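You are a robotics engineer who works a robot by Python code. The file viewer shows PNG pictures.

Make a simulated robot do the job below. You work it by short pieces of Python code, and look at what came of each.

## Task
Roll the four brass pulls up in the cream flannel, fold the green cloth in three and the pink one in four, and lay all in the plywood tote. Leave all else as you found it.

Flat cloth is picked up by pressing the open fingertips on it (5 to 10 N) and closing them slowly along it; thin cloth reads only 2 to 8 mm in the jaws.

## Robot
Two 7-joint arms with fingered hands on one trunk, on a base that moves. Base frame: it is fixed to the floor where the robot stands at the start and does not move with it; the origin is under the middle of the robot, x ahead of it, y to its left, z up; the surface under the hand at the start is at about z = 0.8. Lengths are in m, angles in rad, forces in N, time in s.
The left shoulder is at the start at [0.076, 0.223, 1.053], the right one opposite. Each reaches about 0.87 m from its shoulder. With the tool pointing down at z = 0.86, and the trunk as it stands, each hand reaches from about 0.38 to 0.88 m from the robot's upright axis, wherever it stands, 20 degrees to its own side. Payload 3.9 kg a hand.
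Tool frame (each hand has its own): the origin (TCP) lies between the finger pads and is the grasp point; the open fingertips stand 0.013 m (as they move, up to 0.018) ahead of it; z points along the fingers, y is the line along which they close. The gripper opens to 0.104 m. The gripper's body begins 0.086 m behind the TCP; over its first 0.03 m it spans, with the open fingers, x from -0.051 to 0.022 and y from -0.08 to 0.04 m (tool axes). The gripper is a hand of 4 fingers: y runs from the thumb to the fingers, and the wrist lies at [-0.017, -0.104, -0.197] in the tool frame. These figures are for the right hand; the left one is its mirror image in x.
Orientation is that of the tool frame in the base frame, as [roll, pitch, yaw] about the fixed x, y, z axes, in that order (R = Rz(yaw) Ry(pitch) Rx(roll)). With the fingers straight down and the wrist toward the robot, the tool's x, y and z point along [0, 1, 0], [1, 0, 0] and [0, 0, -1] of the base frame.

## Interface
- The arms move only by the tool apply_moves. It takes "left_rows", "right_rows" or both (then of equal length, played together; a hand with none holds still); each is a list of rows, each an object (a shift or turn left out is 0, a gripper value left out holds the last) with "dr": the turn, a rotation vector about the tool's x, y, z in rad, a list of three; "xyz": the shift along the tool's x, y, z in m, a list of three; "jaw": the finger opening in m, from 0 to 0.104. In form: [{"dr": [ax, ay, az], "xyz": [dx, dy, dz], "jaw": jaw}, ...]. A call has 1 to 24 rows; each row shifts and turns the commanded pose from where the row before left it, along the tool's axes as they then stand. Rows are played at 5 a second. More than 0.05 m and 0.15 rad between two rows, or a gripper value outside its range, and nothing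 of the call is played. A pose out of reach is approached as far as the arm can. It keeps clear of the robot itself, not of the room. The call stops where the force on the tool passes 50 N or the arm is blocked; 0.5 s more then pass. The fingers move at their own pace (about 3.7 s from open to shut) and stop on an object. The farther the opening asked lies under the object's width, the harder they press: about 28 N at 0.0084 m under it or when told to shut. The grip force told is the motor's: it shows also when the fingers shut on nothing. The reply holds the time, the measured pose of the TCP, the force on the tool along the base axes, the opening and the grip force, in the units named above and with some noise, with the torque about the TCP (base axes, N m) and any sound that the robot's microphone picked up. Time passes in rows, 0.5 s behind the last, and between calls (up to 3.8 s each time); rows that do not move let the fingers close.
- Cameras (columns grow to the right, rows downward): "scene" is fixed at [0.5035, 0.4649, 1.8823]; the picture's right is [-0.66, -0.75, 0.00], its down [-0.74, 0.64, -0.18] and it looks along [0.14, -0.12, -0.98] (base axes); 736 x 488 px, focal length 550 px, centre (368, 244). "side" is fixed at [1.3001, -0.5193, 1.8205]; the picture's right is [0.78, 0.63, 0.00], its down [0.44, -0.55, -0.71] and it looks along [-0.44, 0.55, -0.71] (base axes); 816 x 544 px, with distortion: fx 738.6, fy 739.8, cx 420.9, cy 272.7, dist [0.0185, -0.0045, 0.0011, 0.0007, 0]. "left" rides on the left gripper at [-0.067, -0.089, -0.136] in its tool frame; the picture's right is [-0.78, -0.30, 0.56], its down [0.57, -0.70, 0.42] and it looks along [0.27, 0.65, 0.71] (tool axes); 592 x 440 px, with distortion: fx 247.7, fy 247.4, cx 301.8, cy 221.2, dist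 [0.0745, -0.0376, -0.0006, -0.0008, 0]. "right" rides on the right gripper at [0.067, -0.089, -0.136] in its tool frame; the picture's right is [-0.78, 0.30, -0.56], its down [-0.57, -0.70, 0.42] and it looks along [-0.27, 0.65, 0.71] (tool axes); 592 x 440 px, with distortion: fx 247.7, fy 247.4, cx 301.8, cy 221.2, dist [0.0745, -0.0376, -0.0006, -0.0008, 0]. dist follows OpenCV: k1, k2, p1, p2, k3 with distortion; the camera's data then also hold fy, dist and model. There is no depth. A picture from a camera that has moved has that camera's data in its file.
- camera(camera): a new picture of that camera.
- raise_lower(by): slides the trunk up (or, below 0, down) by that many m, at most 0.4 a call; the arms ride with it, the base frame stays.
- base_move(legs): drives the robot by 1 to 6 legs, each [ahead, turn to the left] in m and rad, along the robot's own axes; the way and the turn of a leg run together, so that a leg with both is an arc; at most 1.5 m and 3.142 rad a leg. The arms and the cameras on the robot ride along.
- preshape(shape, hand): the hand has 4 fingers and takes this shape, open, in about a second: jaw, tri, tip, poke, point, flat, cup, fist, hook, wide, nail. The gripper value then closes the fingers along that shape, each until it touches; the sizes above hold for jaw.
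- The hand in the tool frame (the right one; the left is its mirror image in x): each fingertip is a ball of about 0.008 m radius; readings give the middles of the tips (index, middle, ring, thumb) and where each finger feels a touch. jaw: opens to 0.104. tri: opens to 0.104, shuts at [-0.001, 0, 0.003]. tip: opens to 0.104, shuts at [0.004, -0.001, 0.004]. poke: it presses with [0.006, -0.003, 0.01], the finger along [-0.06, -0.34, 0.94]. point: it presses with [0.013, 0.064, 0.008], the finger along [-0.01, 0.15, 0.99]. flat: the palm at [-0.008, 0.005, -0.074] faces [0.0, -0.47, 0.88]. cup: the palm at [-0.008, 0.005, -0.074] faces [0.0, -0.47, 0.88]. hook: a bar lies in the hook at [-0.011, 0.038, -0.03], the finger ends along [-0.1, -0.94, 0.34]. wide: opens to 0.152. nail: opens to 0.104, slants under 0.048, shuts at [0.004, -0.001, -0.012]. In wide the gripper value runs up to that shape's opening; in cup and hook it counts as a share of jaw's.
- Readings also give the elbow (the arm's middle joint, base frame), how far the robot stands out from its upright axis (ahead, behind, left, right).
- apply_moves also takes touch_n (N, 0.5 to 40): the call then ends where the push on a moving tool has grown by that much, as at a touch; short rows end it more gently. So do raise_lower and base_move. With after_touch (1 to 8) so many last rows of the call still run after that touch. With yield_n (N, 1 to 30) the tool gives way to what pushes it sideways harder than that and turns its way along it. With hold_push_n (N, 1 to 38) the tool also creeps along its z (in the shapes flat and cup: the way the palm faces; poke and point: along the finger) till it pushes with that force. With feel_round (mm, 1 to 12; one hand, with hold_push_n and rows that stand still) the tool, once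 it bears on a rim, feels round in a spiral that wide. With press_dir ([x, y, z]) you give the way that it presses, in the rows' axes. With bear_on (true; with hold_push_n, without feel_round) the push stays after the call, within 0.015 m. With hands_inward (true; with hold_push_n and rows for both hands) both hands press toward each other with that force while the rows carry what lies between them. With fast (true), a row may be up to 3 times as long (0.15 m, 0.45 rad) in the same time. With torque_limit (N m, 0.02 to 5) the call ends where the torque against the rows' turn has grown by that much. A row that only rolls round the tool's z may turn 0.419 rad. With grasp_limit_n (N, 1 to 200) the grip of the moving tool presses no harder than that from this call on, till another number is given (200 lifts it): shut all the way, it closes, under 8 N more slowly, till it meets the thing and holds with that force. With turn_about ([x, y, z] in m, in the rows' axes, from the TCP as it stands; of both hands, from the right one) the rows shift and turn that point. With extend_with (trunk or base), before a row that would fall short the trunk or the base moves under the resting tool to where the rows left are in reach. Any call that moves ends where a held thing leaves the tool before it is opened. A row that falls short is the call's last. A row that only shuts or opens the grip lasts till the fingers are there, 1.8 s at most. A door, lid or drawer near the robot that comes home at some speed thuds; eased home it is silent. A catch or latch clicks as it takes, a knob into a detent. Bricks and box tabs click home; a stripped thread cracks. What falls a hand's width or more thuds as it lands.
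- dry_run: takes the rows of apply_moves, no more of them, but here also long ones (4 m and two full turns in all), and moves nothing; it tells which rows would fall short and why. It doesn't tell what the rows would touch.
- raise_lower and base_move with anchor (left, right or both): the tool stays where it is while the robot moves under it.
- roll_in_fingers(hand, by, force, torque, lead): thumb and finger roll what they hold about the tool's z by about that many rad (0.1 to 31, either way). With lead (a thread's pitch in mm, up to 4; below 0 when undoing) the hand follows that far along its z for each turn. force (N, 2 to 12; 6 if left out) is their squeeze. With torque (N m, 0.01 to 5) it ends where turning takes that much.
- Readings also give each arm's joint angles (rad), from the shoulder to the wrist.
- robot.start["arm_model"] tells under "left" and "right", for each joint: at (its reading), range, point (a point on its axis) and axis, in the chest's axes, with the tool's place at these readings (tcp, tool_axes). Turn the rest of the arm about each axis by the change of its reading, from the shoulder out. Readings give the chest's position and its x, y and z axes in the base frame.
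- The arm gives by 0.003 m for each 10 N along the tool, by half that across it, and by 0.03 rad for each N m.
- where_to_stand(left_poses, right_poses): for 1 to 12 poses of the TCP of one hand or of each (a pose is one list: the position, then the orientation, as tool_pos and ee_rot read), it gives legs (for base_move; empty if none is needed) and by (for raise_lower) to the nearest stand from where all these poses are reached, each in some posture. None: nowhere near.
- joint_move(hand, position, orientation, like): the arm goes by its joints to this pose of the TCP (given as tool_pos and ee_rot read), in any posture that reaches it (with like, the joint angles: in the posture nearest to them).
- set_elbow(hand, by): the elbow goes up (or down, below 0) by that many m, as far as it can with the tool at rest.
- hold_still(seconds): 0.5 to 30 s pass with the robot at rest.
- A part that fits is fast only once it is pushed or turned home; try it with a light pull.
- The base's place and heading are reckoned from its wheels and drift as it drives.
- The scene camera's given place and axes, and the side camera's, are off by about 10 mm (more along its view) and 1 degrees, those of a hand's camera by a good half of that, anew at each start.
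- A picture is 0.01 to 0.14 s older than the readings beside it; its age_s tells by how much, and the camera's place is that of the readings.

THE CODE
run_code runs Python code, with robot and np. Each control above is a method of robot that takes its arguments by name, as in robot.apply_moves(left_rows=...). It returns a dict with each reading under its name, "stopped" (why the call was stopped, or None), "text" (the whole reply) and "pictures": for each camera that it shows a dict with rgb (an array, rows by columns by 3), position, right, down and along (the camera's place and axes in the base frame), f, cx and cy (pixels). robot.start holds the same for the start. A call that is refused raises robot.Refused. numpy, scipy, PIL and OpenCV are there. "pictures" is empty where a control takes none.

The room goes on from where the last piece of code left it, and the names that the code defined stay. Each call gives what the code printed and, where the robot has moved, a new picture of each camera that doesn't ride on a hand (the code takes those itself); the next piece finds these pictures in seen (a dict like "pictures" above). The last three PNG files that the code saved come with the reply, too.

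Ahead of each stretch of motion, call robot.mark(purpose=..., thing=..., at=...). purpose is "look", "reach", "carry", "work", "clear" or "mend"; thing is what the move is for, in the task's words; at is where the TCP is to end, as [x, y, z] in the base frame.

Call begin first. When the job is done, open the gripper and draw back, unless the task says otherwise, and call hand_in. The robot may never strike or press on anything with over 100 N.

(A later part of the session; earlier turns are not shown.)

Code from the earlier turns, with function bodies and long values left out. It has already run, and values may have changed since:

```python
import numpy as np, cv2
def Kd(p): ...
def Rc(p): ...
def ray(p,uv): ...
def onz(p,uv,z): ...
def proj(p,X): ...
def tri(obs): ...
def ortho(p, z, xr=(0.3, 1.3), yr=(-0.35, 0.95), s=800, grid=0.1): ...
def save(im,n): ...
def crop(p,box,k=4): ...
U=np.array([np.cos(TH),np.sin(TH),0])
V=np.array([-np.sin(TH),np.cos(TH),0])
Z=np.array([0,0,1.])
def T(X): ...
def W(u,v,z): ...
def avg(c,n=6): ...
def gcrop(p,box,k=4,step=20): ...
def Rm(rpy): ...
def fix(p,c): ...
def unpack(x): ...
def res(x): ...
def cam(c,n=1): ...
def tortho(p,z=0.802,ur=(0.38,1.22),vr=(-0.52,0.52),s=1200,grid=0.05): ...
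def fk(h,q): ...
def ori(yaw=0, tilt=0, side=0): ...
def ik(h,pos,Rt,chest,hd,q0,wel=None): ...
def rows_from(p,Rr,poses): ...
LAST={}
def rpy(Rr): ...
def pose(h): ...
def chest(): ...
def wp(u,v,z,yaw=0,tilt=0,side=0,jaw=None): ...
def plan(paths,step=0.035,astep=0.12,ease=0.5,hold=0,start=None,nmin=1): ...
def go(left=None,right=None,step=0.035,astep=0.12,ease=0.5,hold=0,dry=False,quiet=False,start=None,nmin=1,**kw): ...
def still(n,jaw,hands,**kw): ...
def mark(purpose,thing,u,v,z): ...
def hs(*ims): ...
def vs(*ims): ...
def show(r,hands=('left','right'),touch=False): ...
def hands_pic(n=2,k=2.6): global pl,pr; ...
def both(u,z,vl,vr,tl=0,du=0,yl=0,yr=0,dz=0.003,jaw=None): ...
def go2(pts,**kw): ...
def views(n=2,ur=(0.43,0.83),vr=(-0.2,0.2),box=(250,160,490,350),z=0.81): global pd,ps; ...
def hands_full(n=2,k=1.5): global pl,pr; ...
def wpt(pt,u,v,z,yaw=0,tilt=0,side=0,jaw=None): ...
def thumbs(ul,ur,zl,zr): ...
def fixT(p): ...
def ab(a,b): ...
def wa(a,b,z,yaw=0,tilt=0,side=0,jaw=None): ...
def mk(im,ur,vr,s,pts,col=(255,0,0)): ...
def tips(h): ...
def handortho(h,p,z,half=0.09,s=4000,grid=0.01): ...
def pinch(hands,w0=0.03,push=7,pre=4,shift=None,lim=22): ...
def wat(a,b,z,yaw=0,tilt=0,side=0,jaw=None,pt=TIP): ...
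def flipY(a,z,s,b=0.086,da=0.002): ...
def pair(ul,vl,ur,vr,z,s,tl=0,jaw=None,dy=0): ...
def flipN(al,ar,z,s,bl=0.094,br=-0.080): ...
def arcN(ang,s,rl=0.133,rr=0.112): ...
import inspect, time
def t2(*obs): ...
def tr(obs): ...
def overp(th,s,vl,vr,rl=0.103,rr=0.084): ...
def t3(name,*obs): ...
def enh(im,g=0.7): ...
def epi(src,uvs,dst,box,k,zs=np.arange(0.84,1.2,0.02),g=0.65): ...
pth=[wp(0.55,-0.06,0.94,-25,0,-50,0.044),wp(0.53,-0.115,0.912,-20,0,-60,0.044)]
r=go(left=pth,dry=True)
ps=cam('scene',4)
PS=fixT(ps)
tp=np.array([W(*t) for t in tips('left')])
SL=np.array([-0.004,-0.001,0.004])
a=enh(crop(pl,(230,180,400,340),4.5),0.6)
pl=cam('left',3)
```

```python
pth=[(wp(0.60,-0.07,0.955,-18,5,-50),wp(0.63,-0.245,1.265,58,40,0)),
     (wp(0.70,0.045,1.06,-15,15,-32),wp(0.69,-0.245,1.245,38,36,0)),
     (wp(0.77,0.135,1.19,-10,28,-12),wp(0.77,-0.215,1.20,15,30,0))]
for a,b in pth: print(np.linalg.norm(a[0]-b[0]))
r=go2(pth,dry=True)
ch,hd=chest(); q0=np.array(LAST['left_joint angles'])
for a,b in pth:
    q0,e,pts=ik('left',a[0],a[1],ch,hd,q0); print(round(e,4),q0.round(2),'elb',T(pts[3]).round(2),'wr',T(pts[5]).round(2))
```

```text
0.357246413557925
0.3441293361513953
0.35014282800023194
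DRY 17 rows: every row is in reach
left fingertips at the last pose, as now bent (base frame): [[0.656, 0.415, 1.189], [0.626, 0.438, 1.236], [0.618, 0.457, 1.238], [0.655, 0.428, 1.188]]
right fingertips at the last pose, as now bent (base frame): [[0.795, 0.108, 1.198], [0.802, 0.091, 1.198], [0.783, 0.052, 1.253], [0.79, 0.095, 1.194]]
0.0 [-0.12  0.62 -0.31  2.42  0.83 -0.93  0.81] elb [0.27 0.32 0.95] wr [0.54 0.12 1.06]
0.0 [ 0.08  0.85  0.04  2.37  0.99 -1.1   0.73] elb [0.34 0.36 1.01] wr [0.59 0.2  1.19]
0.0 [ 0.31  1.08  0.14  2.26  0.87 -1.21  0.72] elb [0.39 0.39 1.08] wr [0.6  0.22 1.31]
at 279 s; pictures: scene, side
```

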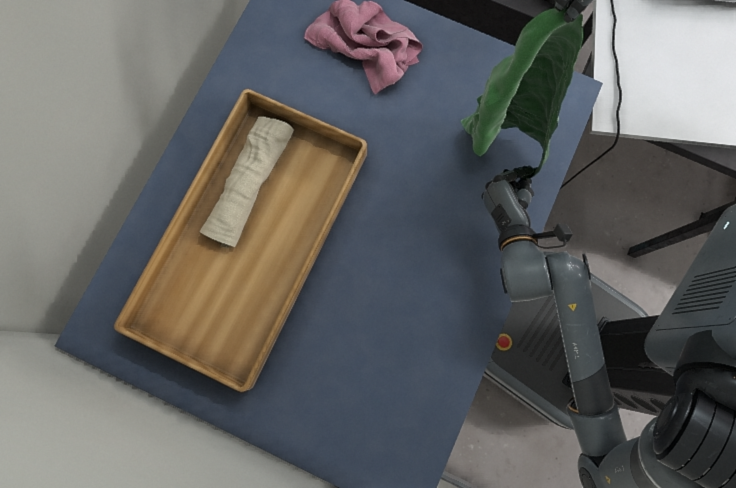

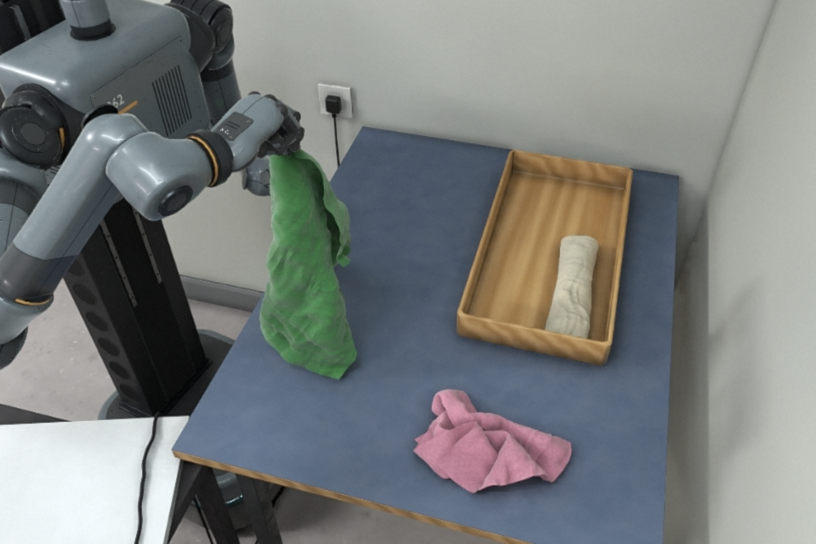

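```python
pth=[(wp(0.60,-0.085,0.95,-18,5,-48),wp(0.63,-0.25,1.265,58,40,0)),
     (wp(0.70,0.02,1.04,-13,15,-26),wp(0.69,-0.26,1.245,38,36,0)),
     (wp(0.76,0.10,1.19,-5,28,-4),wp(0.76,-0.25,1.195,15,30,0))]
mark('work','green cloth: spread it between the hands',0.76,0.10,1.19)
go2(pth,step=0.024)
pl=cam('left',1); pr=cam('right',1); save(hs(pl['rgb'],pr['rgb']),'a.png')
```

```text
t=284.2 stop=
  left T [0.759  0.1014 1.1911] F [-1.3  1.1 -0.9] w 0.0 gf 18.2 elb [0.43 0.37 1.09] touch None
  right T [ 0.7606 -0.2507  1.1955] F [ 0.1  1.5 -0.3] w 0.0 gf 21.8 elb [ 0.34 -0.52  1.16] touch None
at 284 s; pictures: scene, side, a.png
```

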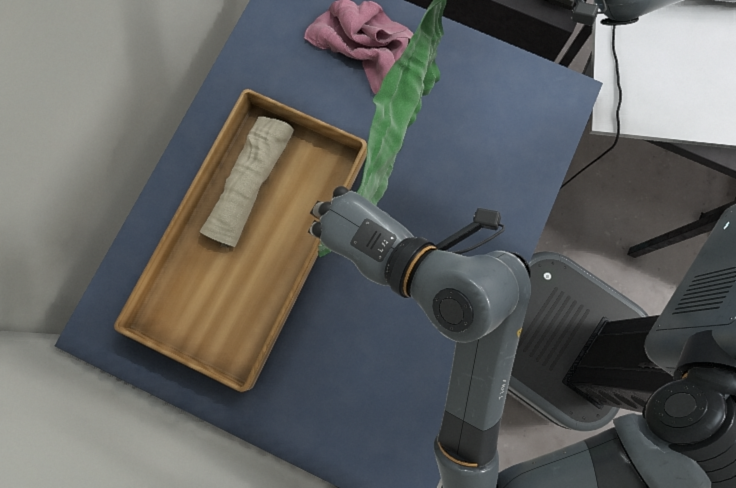

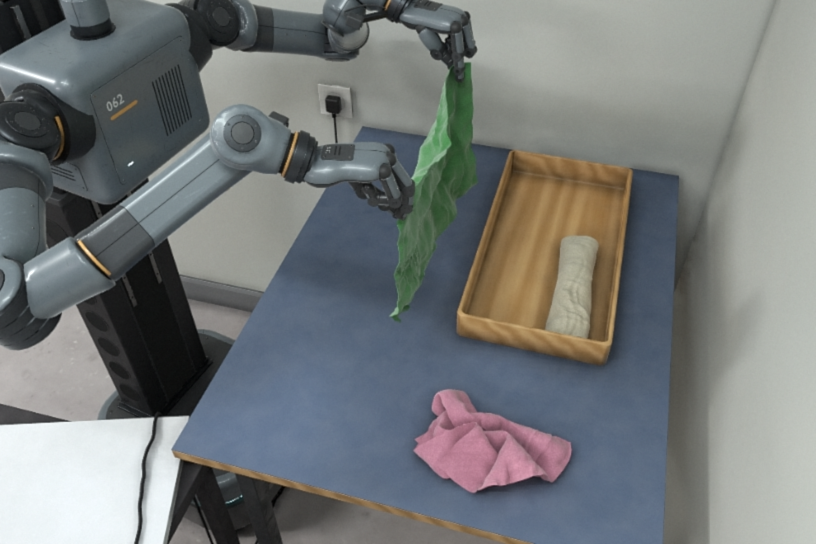

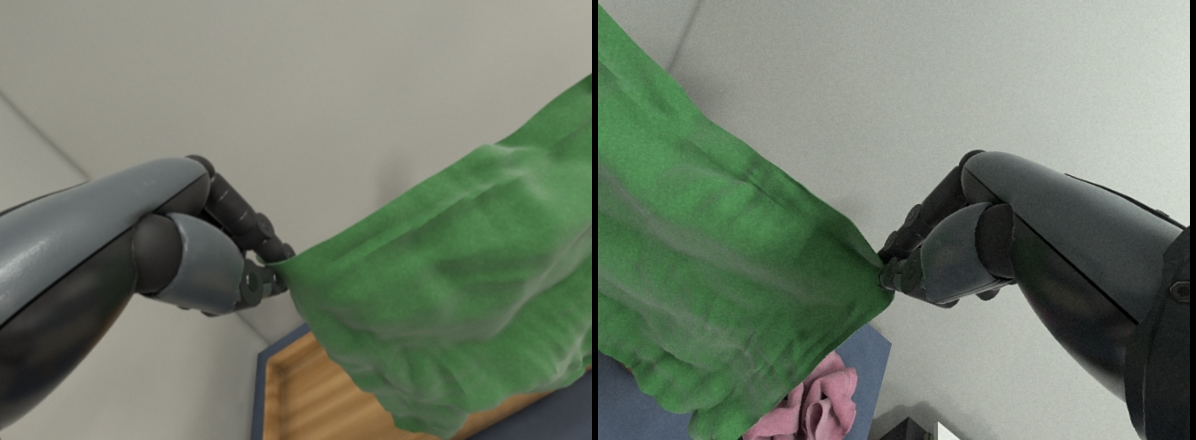

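```python
def vortho(p,u,vr,zr,s=2000,grid=0.02):
    vs_=vr[1]-(np.arange(int((vr[1]-vr[0])*s))+0.5)/s; zs=zr[1]-(np.arange(int((zr[1]-zr[0])*s))+0.5)/s
    ZZ,VV=np.meshgrid(zs,vs_,indexing='ij'); X=u*U+VV.ravel()[:,None]*V+ZZ.ravel()[:,None]*Z
    uv=proj(p,X).astype(np.float32).reshape(*ZZ.shape,2)
    im=cv2.remap(np.ascontiguousarray(p['rgb']),uv[...,0],uv[...,1],cv2.INTER_CUBIC); ov=im.copy(); lab=[]
    for z in np.arange(np.ceil(zr[0]/grid)*grid,zr[1],grid):
        r=int(round((zr[1]-z)*s)); cv2.line(ov,(0,r),(im.shape[1],r),(255,255,255),1); lab.append(('%.2f'%z,(2,r-2)))
    for y in np.arange(np.ceil(vr[0]/grid)*grid,vr[1],grid):
        c=int(round((vr[1]-y)*s)); cv2.line(ov,(c,0),(c,im.shape[0]),(255,255,255),1); lab.append(('%.2f'%y,(c+2,12)))
    im=cv2.addWeighted(im,0.82,ov,0.18,0)
    for t,o in lab: cv2.putText(im,t,o,0,0.33,(255,255,0),1)
    return im
pl=cam('left',4); pr=cam('right',4); pd=cam('side',6); ps=cam('scene',6); PS=fixT(ps); PD=fixT(pd)
vr=(-0.30,0.16); zr=(0.84,1.23)
save(hs(vortho(pl,0.76,vr,zr,1800),vortho(pr,0.76,vr,zr,1800)),'a.png')
save(hs(gcrop(pd,(370,50,490,335),3.4),gcrop(ps,(300,0,460,270),3.59)),'b.png')
```

```text
at 286 s; pictures: a.png, b.png
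```

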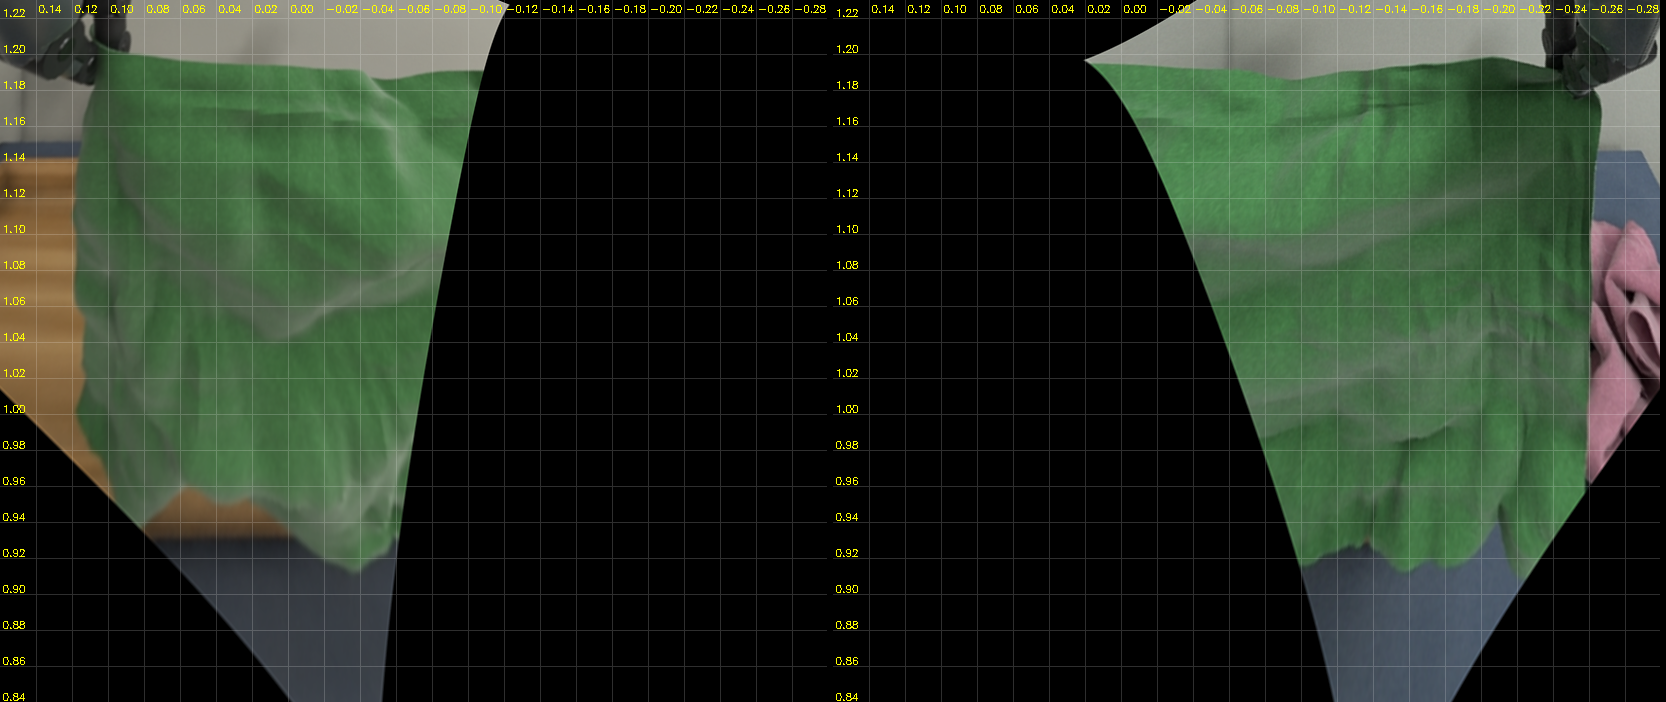

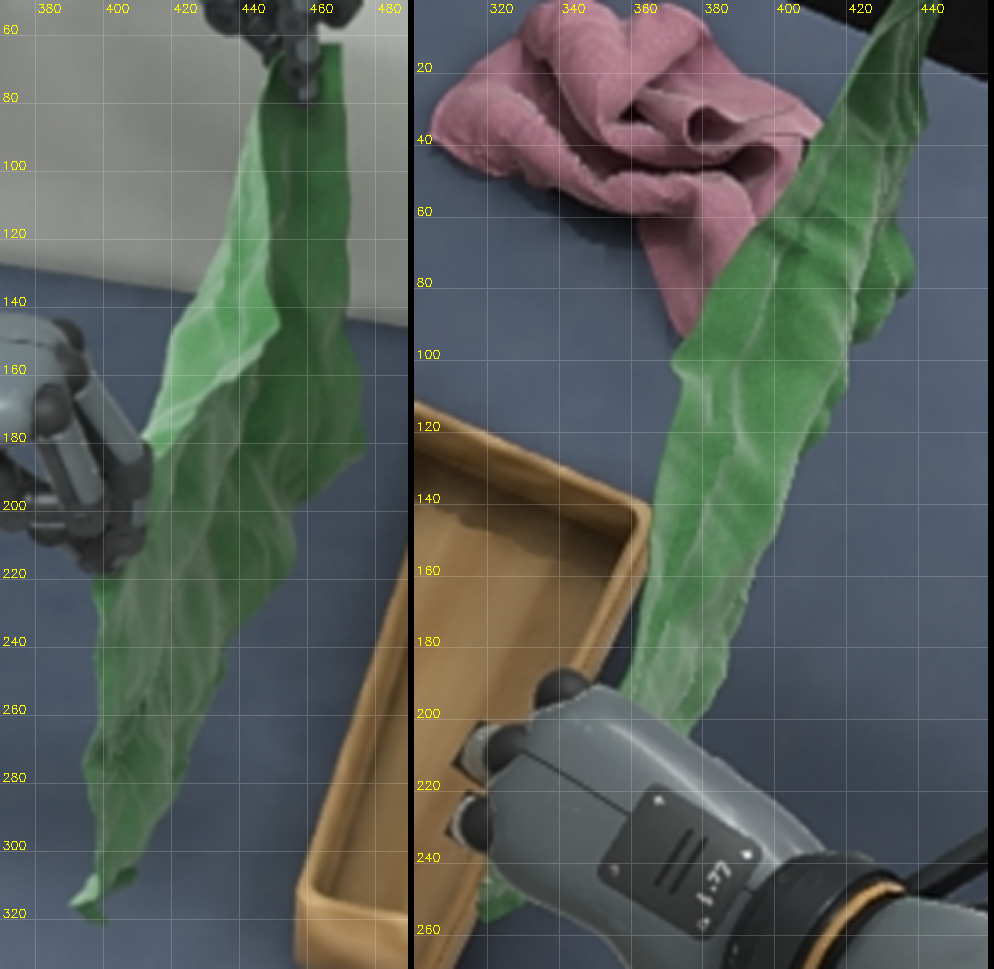

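```python
t3('LB',(PD,(477,184)),(PS,(318,256)))
t3('RB',(PD,(399,321)),(PS,(440,78)))
t3('topflap',(PD,(452,143)),(PS,(371,102)))
from scipy.optimize import minimize
def sheet(L,Lb,path,mu=0.6,N=44,ds=0.004,t=0.003,rec=None,th0=None):
    # 2D heavy elastica hinged at the hand; units: weight per length 1
    h=L/N; B=Lb**3; th=np.zeros(N) if th0 is None else th0.copy()
    def pos(th,P): 
        return np.r_[P[0],P[0]+np.cumsum(h*np.sin(th))],np.r_[P[1],P[1]-np.cumsum(h*np.cos(th))]
    pts=[np.array(path[0],float)]
    for a,b in zip(path[:-1],path[1:]):
        a=np.array(a,float);b=np.array(b,float); n=max(1,int(np.ceil(np.linalg.norm(b-a)/ds))); pts+=[a+(b-a)*(i+1)/n for i in range(n)]
    x0,z0=pos(th,pts[0]); lam=np.zeros(N+1); kc=40.; out=[]
    I,J=np.meshgrid(np.arange(N+1),np.arange(N),indexing='ij')
    for P in pts:
        # pairs: node i above segment j (j>i+3), lagged
        xa,xb=x0[:-1],x0[1:]; dx=xb-xa; f=(x0[:,None]-xa[None])/np.where(abs(dx)<1e-6,1e-6,dx)[None]
        m=(J>I+3)&(f>=0)&(f<=1)&(abs(dx)>0.5*h)[None]&(z0[:,None]-(z0[:-1][None]*(1-f)+z0[1:][None]*f)<0.015)&(z0[:,None]-(z0[:-1][None]*(1-f)+z0[1:][None]*f)>-0.003)
        ii,jj=np.nonzero(m); ff=f[ii,jj]
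        def E(th):
            x,z=pos(th,P); d=np.diff(th); e=B/(2*h)*d@d+h*z.sum(); gz=np.full(N+1,h); gx=np.zeros(N+1)
            pen=np.minimum(z,0); e+=kc/2*pen@pen; gz+=kc*pen
            g=np.minimum(z[ii]-z[jj]*(1-ff)-z[jj+1]*ff-t,0); e+=kc/2*g@g
            np.add.at(gz,ii,kc*g); np.add.at(gz,jj,-kc*g*(1-ff)); np.add.at(gz,jj+1,-kc*g*ff)
            u=x-x0; r=np.sqrt(u*u+1e-8); e+=mu*lam@r; gx+=mu*lam*u/r
            w=z-z0; e+=0.01*(u@u+w@w); gx+=0.02*u; gz+=0.02*w
            Gx=np.cumsum(gx[::-1])[::-1][1:]; Gz=np.cumsum(gz[::-1])[::-1][1:]
            gt=h*(np.cos(th)*Gx+np.sin(th)*Gz); gt[1:]+=B/h*d; gt[:-1]-=B/h*d
            return e*1e4,gt*1e4
        th=minimize(E,th,jac=True,method='L-BFGS-B',options=dict(maxiter=250,maxcor=30,ftol=1e-13,gtol=1e-5)).x
        x0,z0=pos(th,P); lam=-kc*np.minimum(z0,0); g=np.minimum(z0[ii]-z0[jj]*(1-ff)-z0[jj+1]*ff-t,0); np.add.at(lam,ii,-kc*g)
        out.append((x0.copy(),z0.copy()))
    return out
def drawsheets(runs,xr=(-0.16,0.06),zr=(-0.01,0.30),s=2000,every=12):
    ims=[]
    for out in runs:
        im=np.full((int((zr[1]-zr[0])*s),int((xr[1]-xr[0])*s),3),255,np.uint8)
        for x in np.arange(-0.2,0.2,0.02): cv2.line(im,(int((x-xr[0])*s),0),(int((x-xr[0])*s),im.shape[0]),(225,225,225) if abs(x)>1e-6 else (150,150,150),1)
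        for k,(x,z) in enumerate(out):
            last=k==len(out)-1
            if k%every==0 or last: cv2.polylines(im,[np.c_[(x-xr[0])*s,(zr[1]-z)*s].astype(np.int32)],False,(220,0,0) if last else (90,140,90),2 if last else 1)
        ims.append(im)
    return hs(*ims)
def folds(out,L):
    x,z=out[-1]; N=len(x)-1; d=np.sign(np.diff(x)); k=[i+1 for i in range(N-1) if d[i]*d[i+1]<0]
    return 'edge %.3f hand %.3f '%(x[-1],x[0])+' '.join('fold s=%.2f x=%.3f'%(1-i/N,x[i]) for i in k[::-1])+' zmax %.3f'%z.max()
t0=time.time(); L=0.28
path=[(0,0.283),(-0.03,0.26),(-0.105,0.185),(-0.095,0.16),(-0.02,0.105),(-0.005,0.085),(-0.03,0.06),(-0.09,0.02)]
runs=[sheet(L,Lb,path) for Lb in (0.016,0.023,0.03)]
for o in runs: print(folds(o,L))
save(drawsheets(runs),'a.png'); print(time.time()-t0)
```

```text
LB [0.7923 0.1313 0.951 ] [0.0005 0.0005]
RB [ 0.7463 -0.2476  0.9547] [0.0081 0.0081]
topflap [ 0.7863 -0.0622  1.1728] [0.0007 0.0007]
edge 0.005 hand -0.090 fold s=0.39 x=-0.102 fold s=0.73 x=-0.022 zmax 0.020
edge 0.006 hand -0.090 fold s=0.39 x=-0.100 fold s=0.73 x=-0.021 zmax 0.024
edge 0.006 hand -0.090 fold s=0.66 x=-0.173 zmax 0.030
2.613767623901367
at 286 s; pictures: a.png
```

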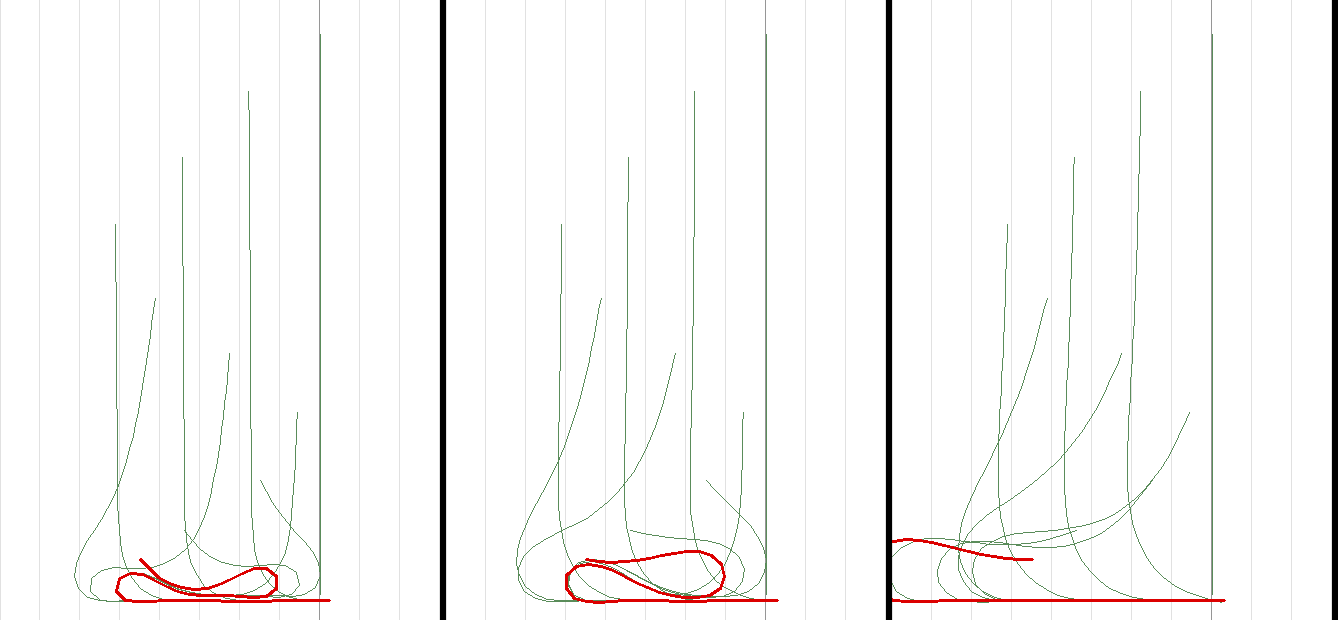

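```python
L=0.385
path=[(0,0.388),(-0.03,0.365),(-0.12,0.275),(-0.11,0.245),(-0.01,0.15),(0.0,0.115),(-0.02,0.08),(-0.06,0.045),(-0.12,0.03)]
runs=[sheet(L,Lb,path,N=54) for Lb in (0.018,0.024,0.03,0.036)]
for o in runs: print(folds(o,L))
save(drawsheets(runs,xr=(-0.18,0.04),zr=(-0.01,0.39),s=1800),'a.png')
save(hs(enh(gcrop(pl,(280,130,592,440),2.8),0.7),enh(gcrop(pr,(0,130,312,440),2.8),0.7)),'b.png')
```

```text
edge 0.005 hand -0.120 fold s=0.35 x=-0.127 fold s=0.69 x=-0.013 zmax 0.030
edge 0.006 hand -0.120 fold s=0.35 x=-0.125 fold s=0.69 x=-0.012 zmax 0.030
edge 0.006 hand -0.120 fold s=0.35 x=-0.125 fold s=0.70 x=-0.013 zmax 0.030
edge 0.006 hand -0.120 fold s=0.39 x=-0.134 fold s=0.72 x=-0.026 zmax 0.038
at 286 s; pictures: a.png, b.png
```

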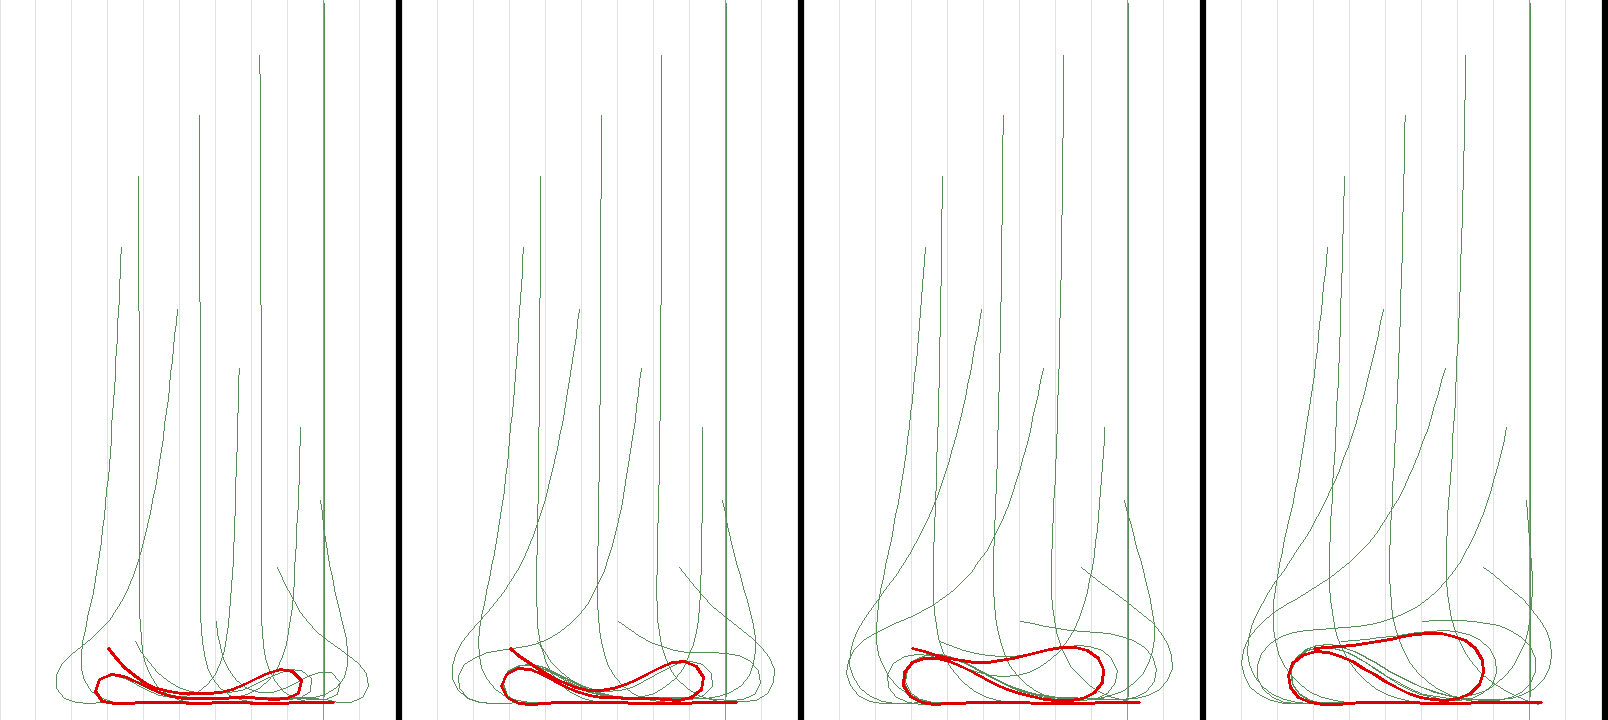

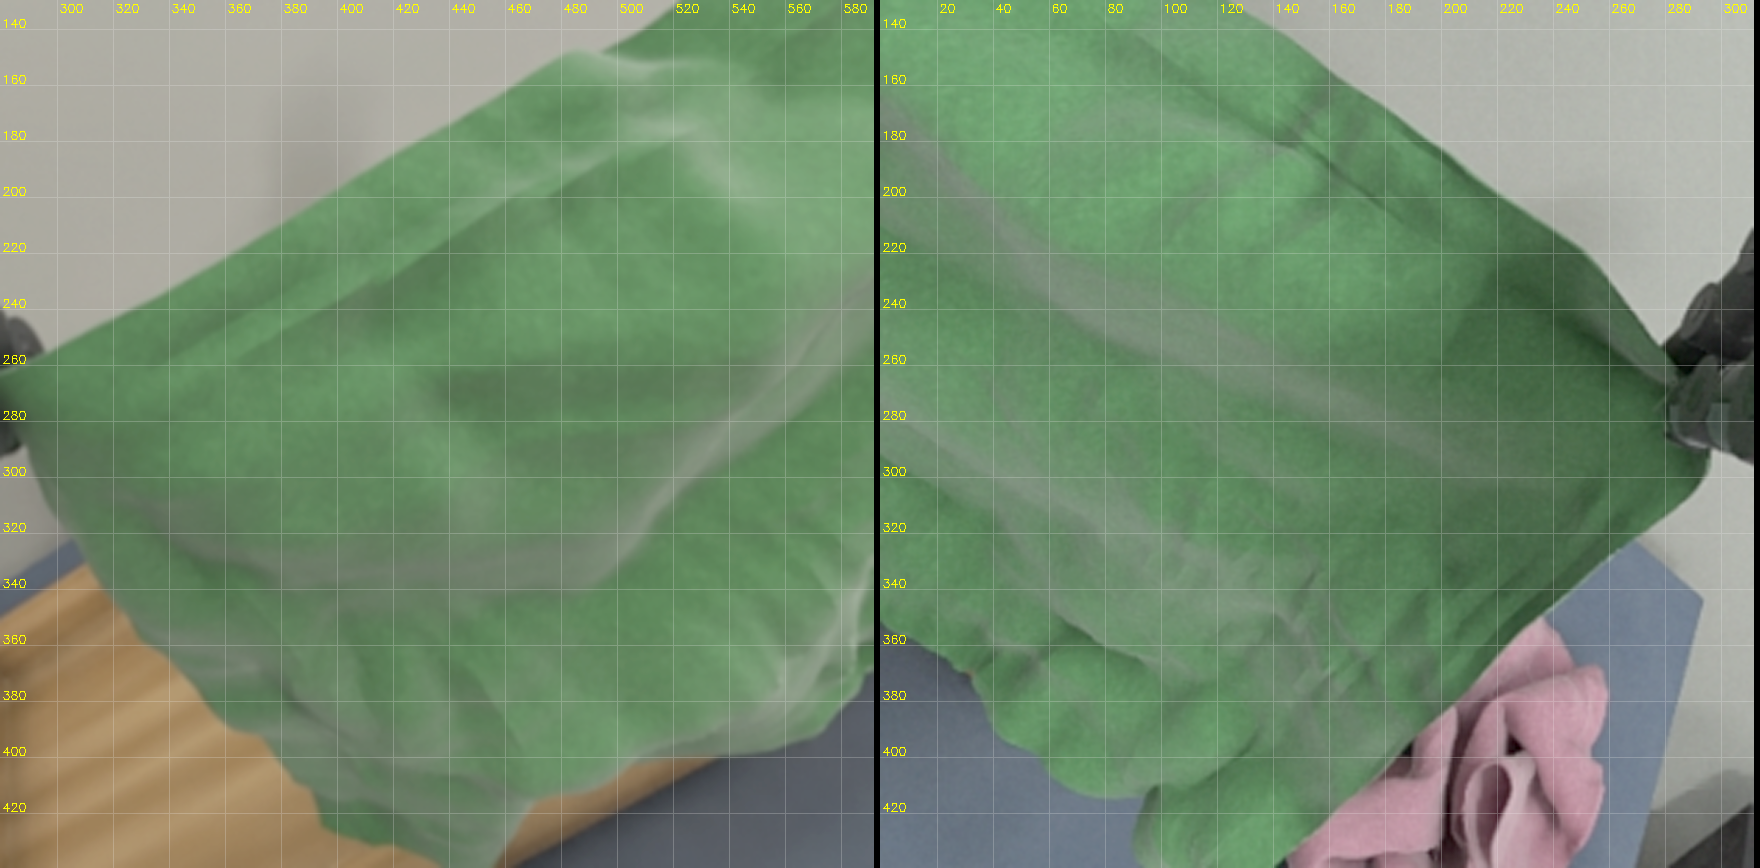

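```python
pth=[(wp(0.768,0.095,1.10,-10,22,0),wp(0.768,-0.262,1.104,15,24,0)),
     (wp(0.745,0.088,1.045,-18,18,0),wp(0.74,-0.269,1.049,20,20,0)),
     (wp(0.66,0.08,0.955,-35,12,0),wp(0.645,-0.277,0.957,30,12,0)),
     (wp(0.575,0.072,0.875,-50,6,0),wp(0.55,-0.284,0.872,40,6,0))]
for a,b in pth: print(np.linalg.norm(a[0]-b[0]).round(3),end=' ')
r=go2(pth,dry=True)
ch,hd=chest(); q0=np.array(LAST['left_joint angles'])
for a,b in pth:
    q0,e,pts=ik('left',a[0],a[1],ch,hd,q0); print(round(e,4),q0.round(2),'elb',T(pts[3]).round(2),'wr',T(pts[5]).round(2))
```

```text
0.357 0.357 0.357 0.357 DRY 14 rows: every row is in reach
left fingertips at the last pose, as now bent (base frame): [[0.497, 0.285, 0.872], [0.501, 0.302, 0.93], [0.508, 0.32, 0.937], [0.507, 0.295, 0.873]]
right fingertips at the last pose, as now bent (base frame): [[0.612, -0.04, 0.867], [0.626, -0.053, 0.869], [0.637, -0.074, 0.935], [0.612, -0.055, 0.868]]
0.0 [ 0.37  1.03 -0.22  2.29  0.51 -1.33  0.84] elb [0.41 0.37 1.06] wr [0.6  0.14 1.24]
0.0 [ 0.23  1.03 -0.21  2.32  0.57 -1.21  0.73] elb [0.38 0.38 1.05] wr [0.6  0.15 1.2 ]
0.0 [-0.12  1.08 -0.16  2.46  0.7  -0.99  0.45] elb [0.3  0.41 1.05] wr [0.55 0.18 1.13]
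0.0 [-0.26 -0.24  0.    2.46  0.34 -1.69 -0.75] elb [0.2  0.1  0.91] wr [0.51 0.18 1.06]
at 286 s; pictures: scene, side
```

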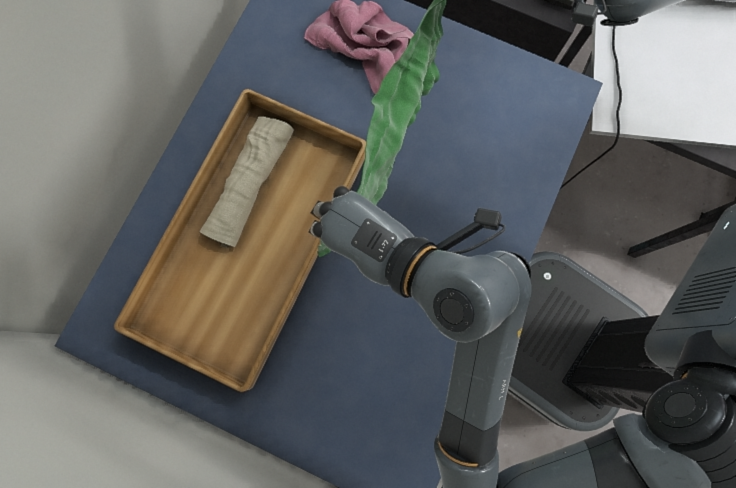

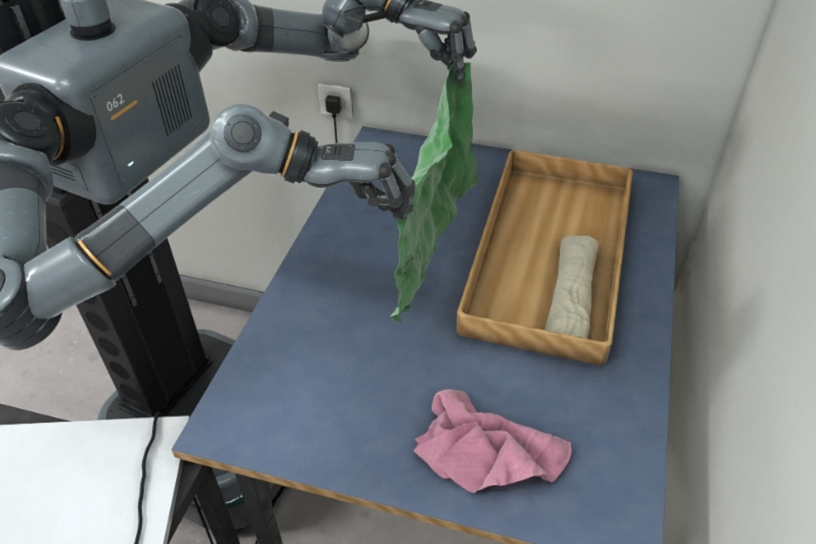

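```python
pth=[(wp(0.768,0.07,1.10,-8,20,0),wp(0.768,-0.287,1.104,15,24,0)),
     (wp(0.745,0.055,1.045,-14,14,0),wp(0.74,-0.302,1.049,20,20,0)),
     (wp(0.668,0.043,0.955,-24,6,0),wp(0.65,-0.314,0.957,30,12,0))]
mark('work','green cloth: lay it flat',0.59,0.036,0.865)
r=go2(pth,step=0.026,ease=0.35)
if not r['stopped'] and T(r['left_elbow'])[1]<0.40:
    go2([(wp(0.59,0.036,0.865,-38,2,0),wp(0.56,-0.320,0.868,38,6,0))],step=0.026,ease=0.35)
save(views(3,(0.44,0.86),(-0.42,0.14),(200,170,480,440)),'a.png'); save(hands_full(2),'b.png')
```

```text
t=289.2 stop=
  left T [0.6684 0.0431 0.9549] F [ 0.   0.3 -0.4] w 0.0 gf 17.8 elb [0.36 0.38 1.04] touch None
  right T [ 0.6488 -0.313   0.9566] F [-0.1  0.4 -0.1] w 0.0 gf 22.3 elb [ 0.22 -0.56  1.15] touch None
t=290.9 stop=
  left T [0.5889 0.0359 0.8643] F [ 0.3 -0.4  0.2] w 0.0 gf 18.5 elb [0.31 0.4  1.04] touch None
  right T [ 0.5606 -0.3204  0.8681] F [-0.3  1.  -0.3] w 0.0 gf 22.6 elb [ 0.18 -0.57  1.17] touch None
at 291 s; pictures: scene, side, a.png, b.png
```

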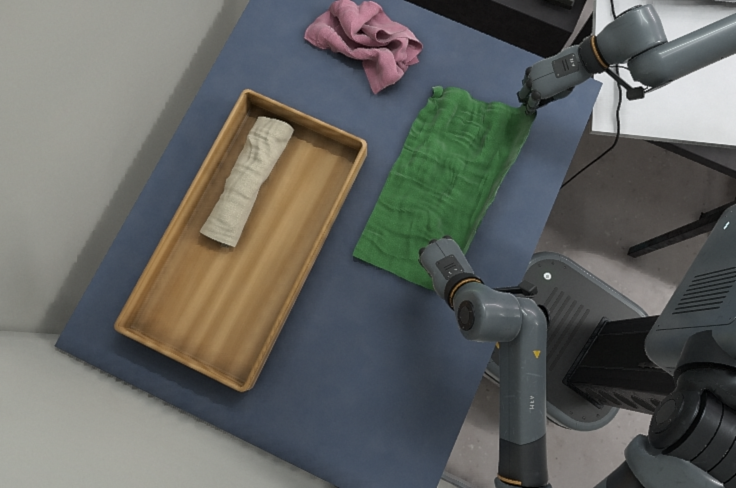

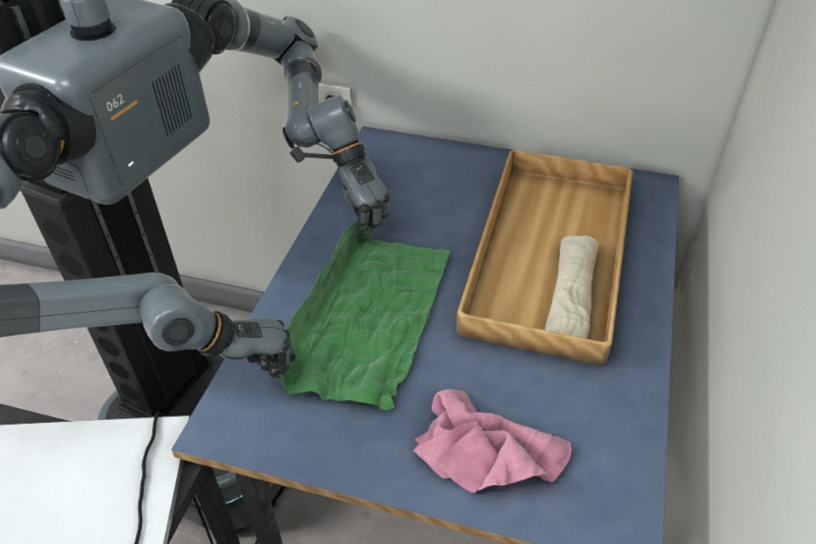

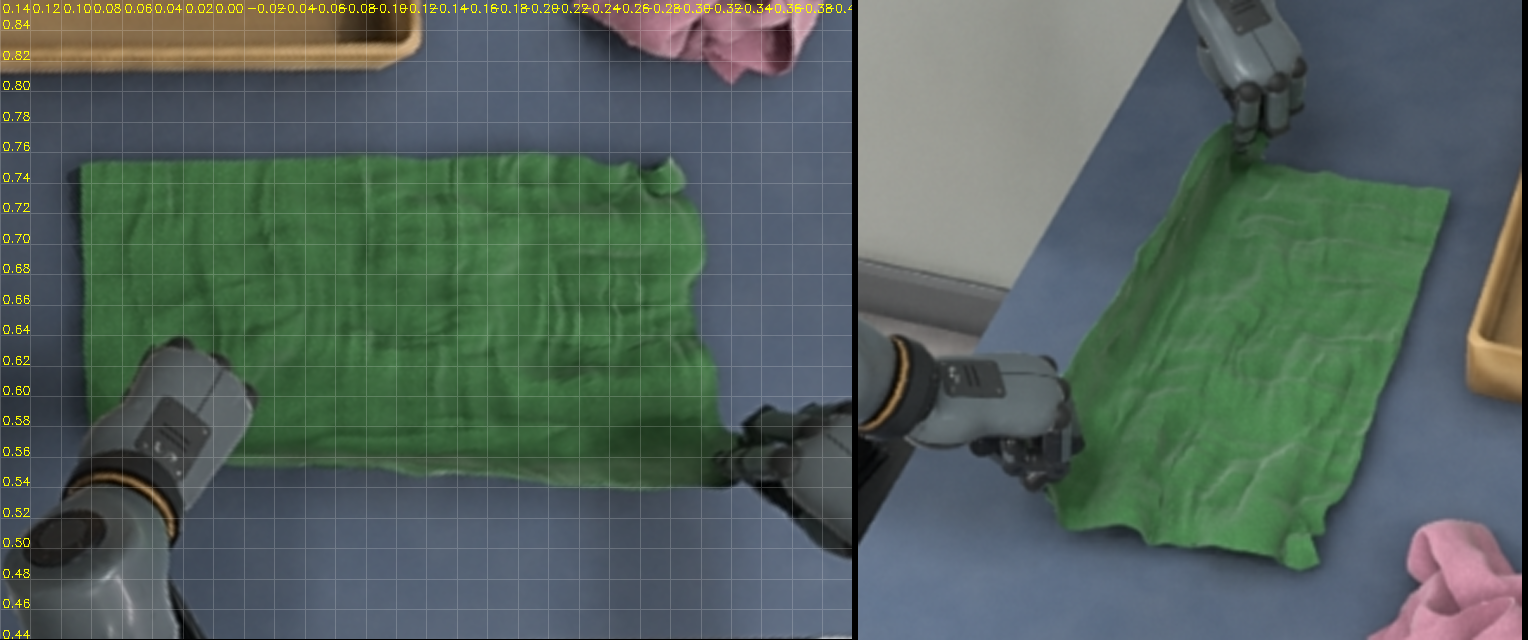

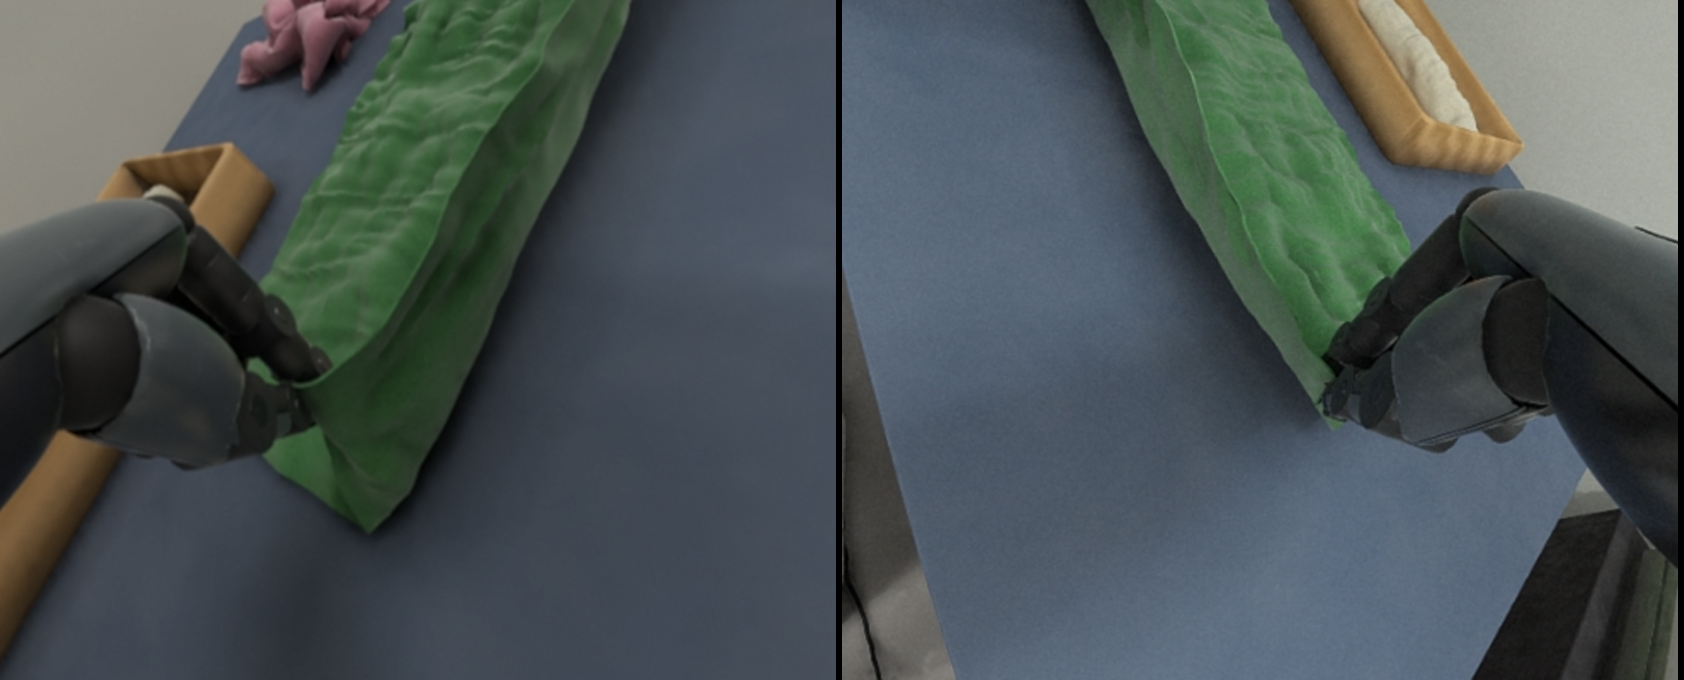

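```python
PS=fixT(ps); PD=fixT(pd)
ur=(0.69,0.79);vr=(-0.34,-0.24)
save(hs(enh(tortho(PS,0.812,ur,vr,7000,0.01)),enh(tortho(PD,0.812,ur,vr,7000,0.01))),'b.png')
mark('clear','green cloth: left corner',0.60,0.02,0.91)
still(2,0.03,('left',))
mark('reach','green cloth: far right corner',0.72,-0.24,0.885)
pth=[(wp(0.592,0.025,0.90,-38,2,0,0.034),wp(0.545,-0.322,0.856,40,6,0)),(wp(0.66,-0.10,0.92,-45,2,0),wp(0.52,-0.326,0.842,50,6,0)),(wp(0.725,-0.25,0.875,-50,3,0),wp(0.505,-0.328,0.836,58,6,0))]
r=go2(pth,dry=True)
if 'every row is in reach' in r['text']:
    go2(pth,step=0.03)
    pl=cam('left',8); pd=cam('side',6); pr=cam('right',4); PD=fixT(pd)
    save(hs(enh(gcrop(pl,(240,170,420,330),5,10)),enh(gcrop(pd,(360,370,420,420),16,10))),'a.png'); print(tips('left'))
```

```text
t=292.3 stop=
  left T [0.5894 0.0361 0.8647] F [ 0.2 -0.1  0. ] w 0.0329 gf 0.0 elb [0.31 0.4  1.04] touch None
DRY 12 rows: every row is in reach
left fingertips at the last pose, as now bent (base frame): [[0.781, 0.031, 0.871], [0.766, 0.061, 0.919], [0.771, 0.08, 0.927], [0.743, 0.059, 0.869]]
right fingertips at the last pose, as now bent (base frame): [[0.586, -0.1, 0.832], [0.602, -0.112, 0.835], [0.619, -0.124, 0.899], [0.592, -0.111, 0.832]]
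t=295.8 stop=
  left T [ 0.7256 -0.2501  0.8741] F [0.1 0.1 0. ] w 0.0348 gf 0.0 elb [0.49 0.14 1.01] touch None
  right T [ 0.5046 -0.3277  0.8362] F [ 0.   0.3 -0.2] w 0.0 gf 21.8 elb [ 0.18 -0.57  1.2 ] touch None
[[ 0.734  -0.2741  0.8707]
 [ 0.7305 -0.2392  0.9204]
 [ 0.7429 -0.224   0.9282]
 [ 0.7085 -0.2301  0.8692]]
at 296 s; pictures: scene, side, b.png, a.png
```

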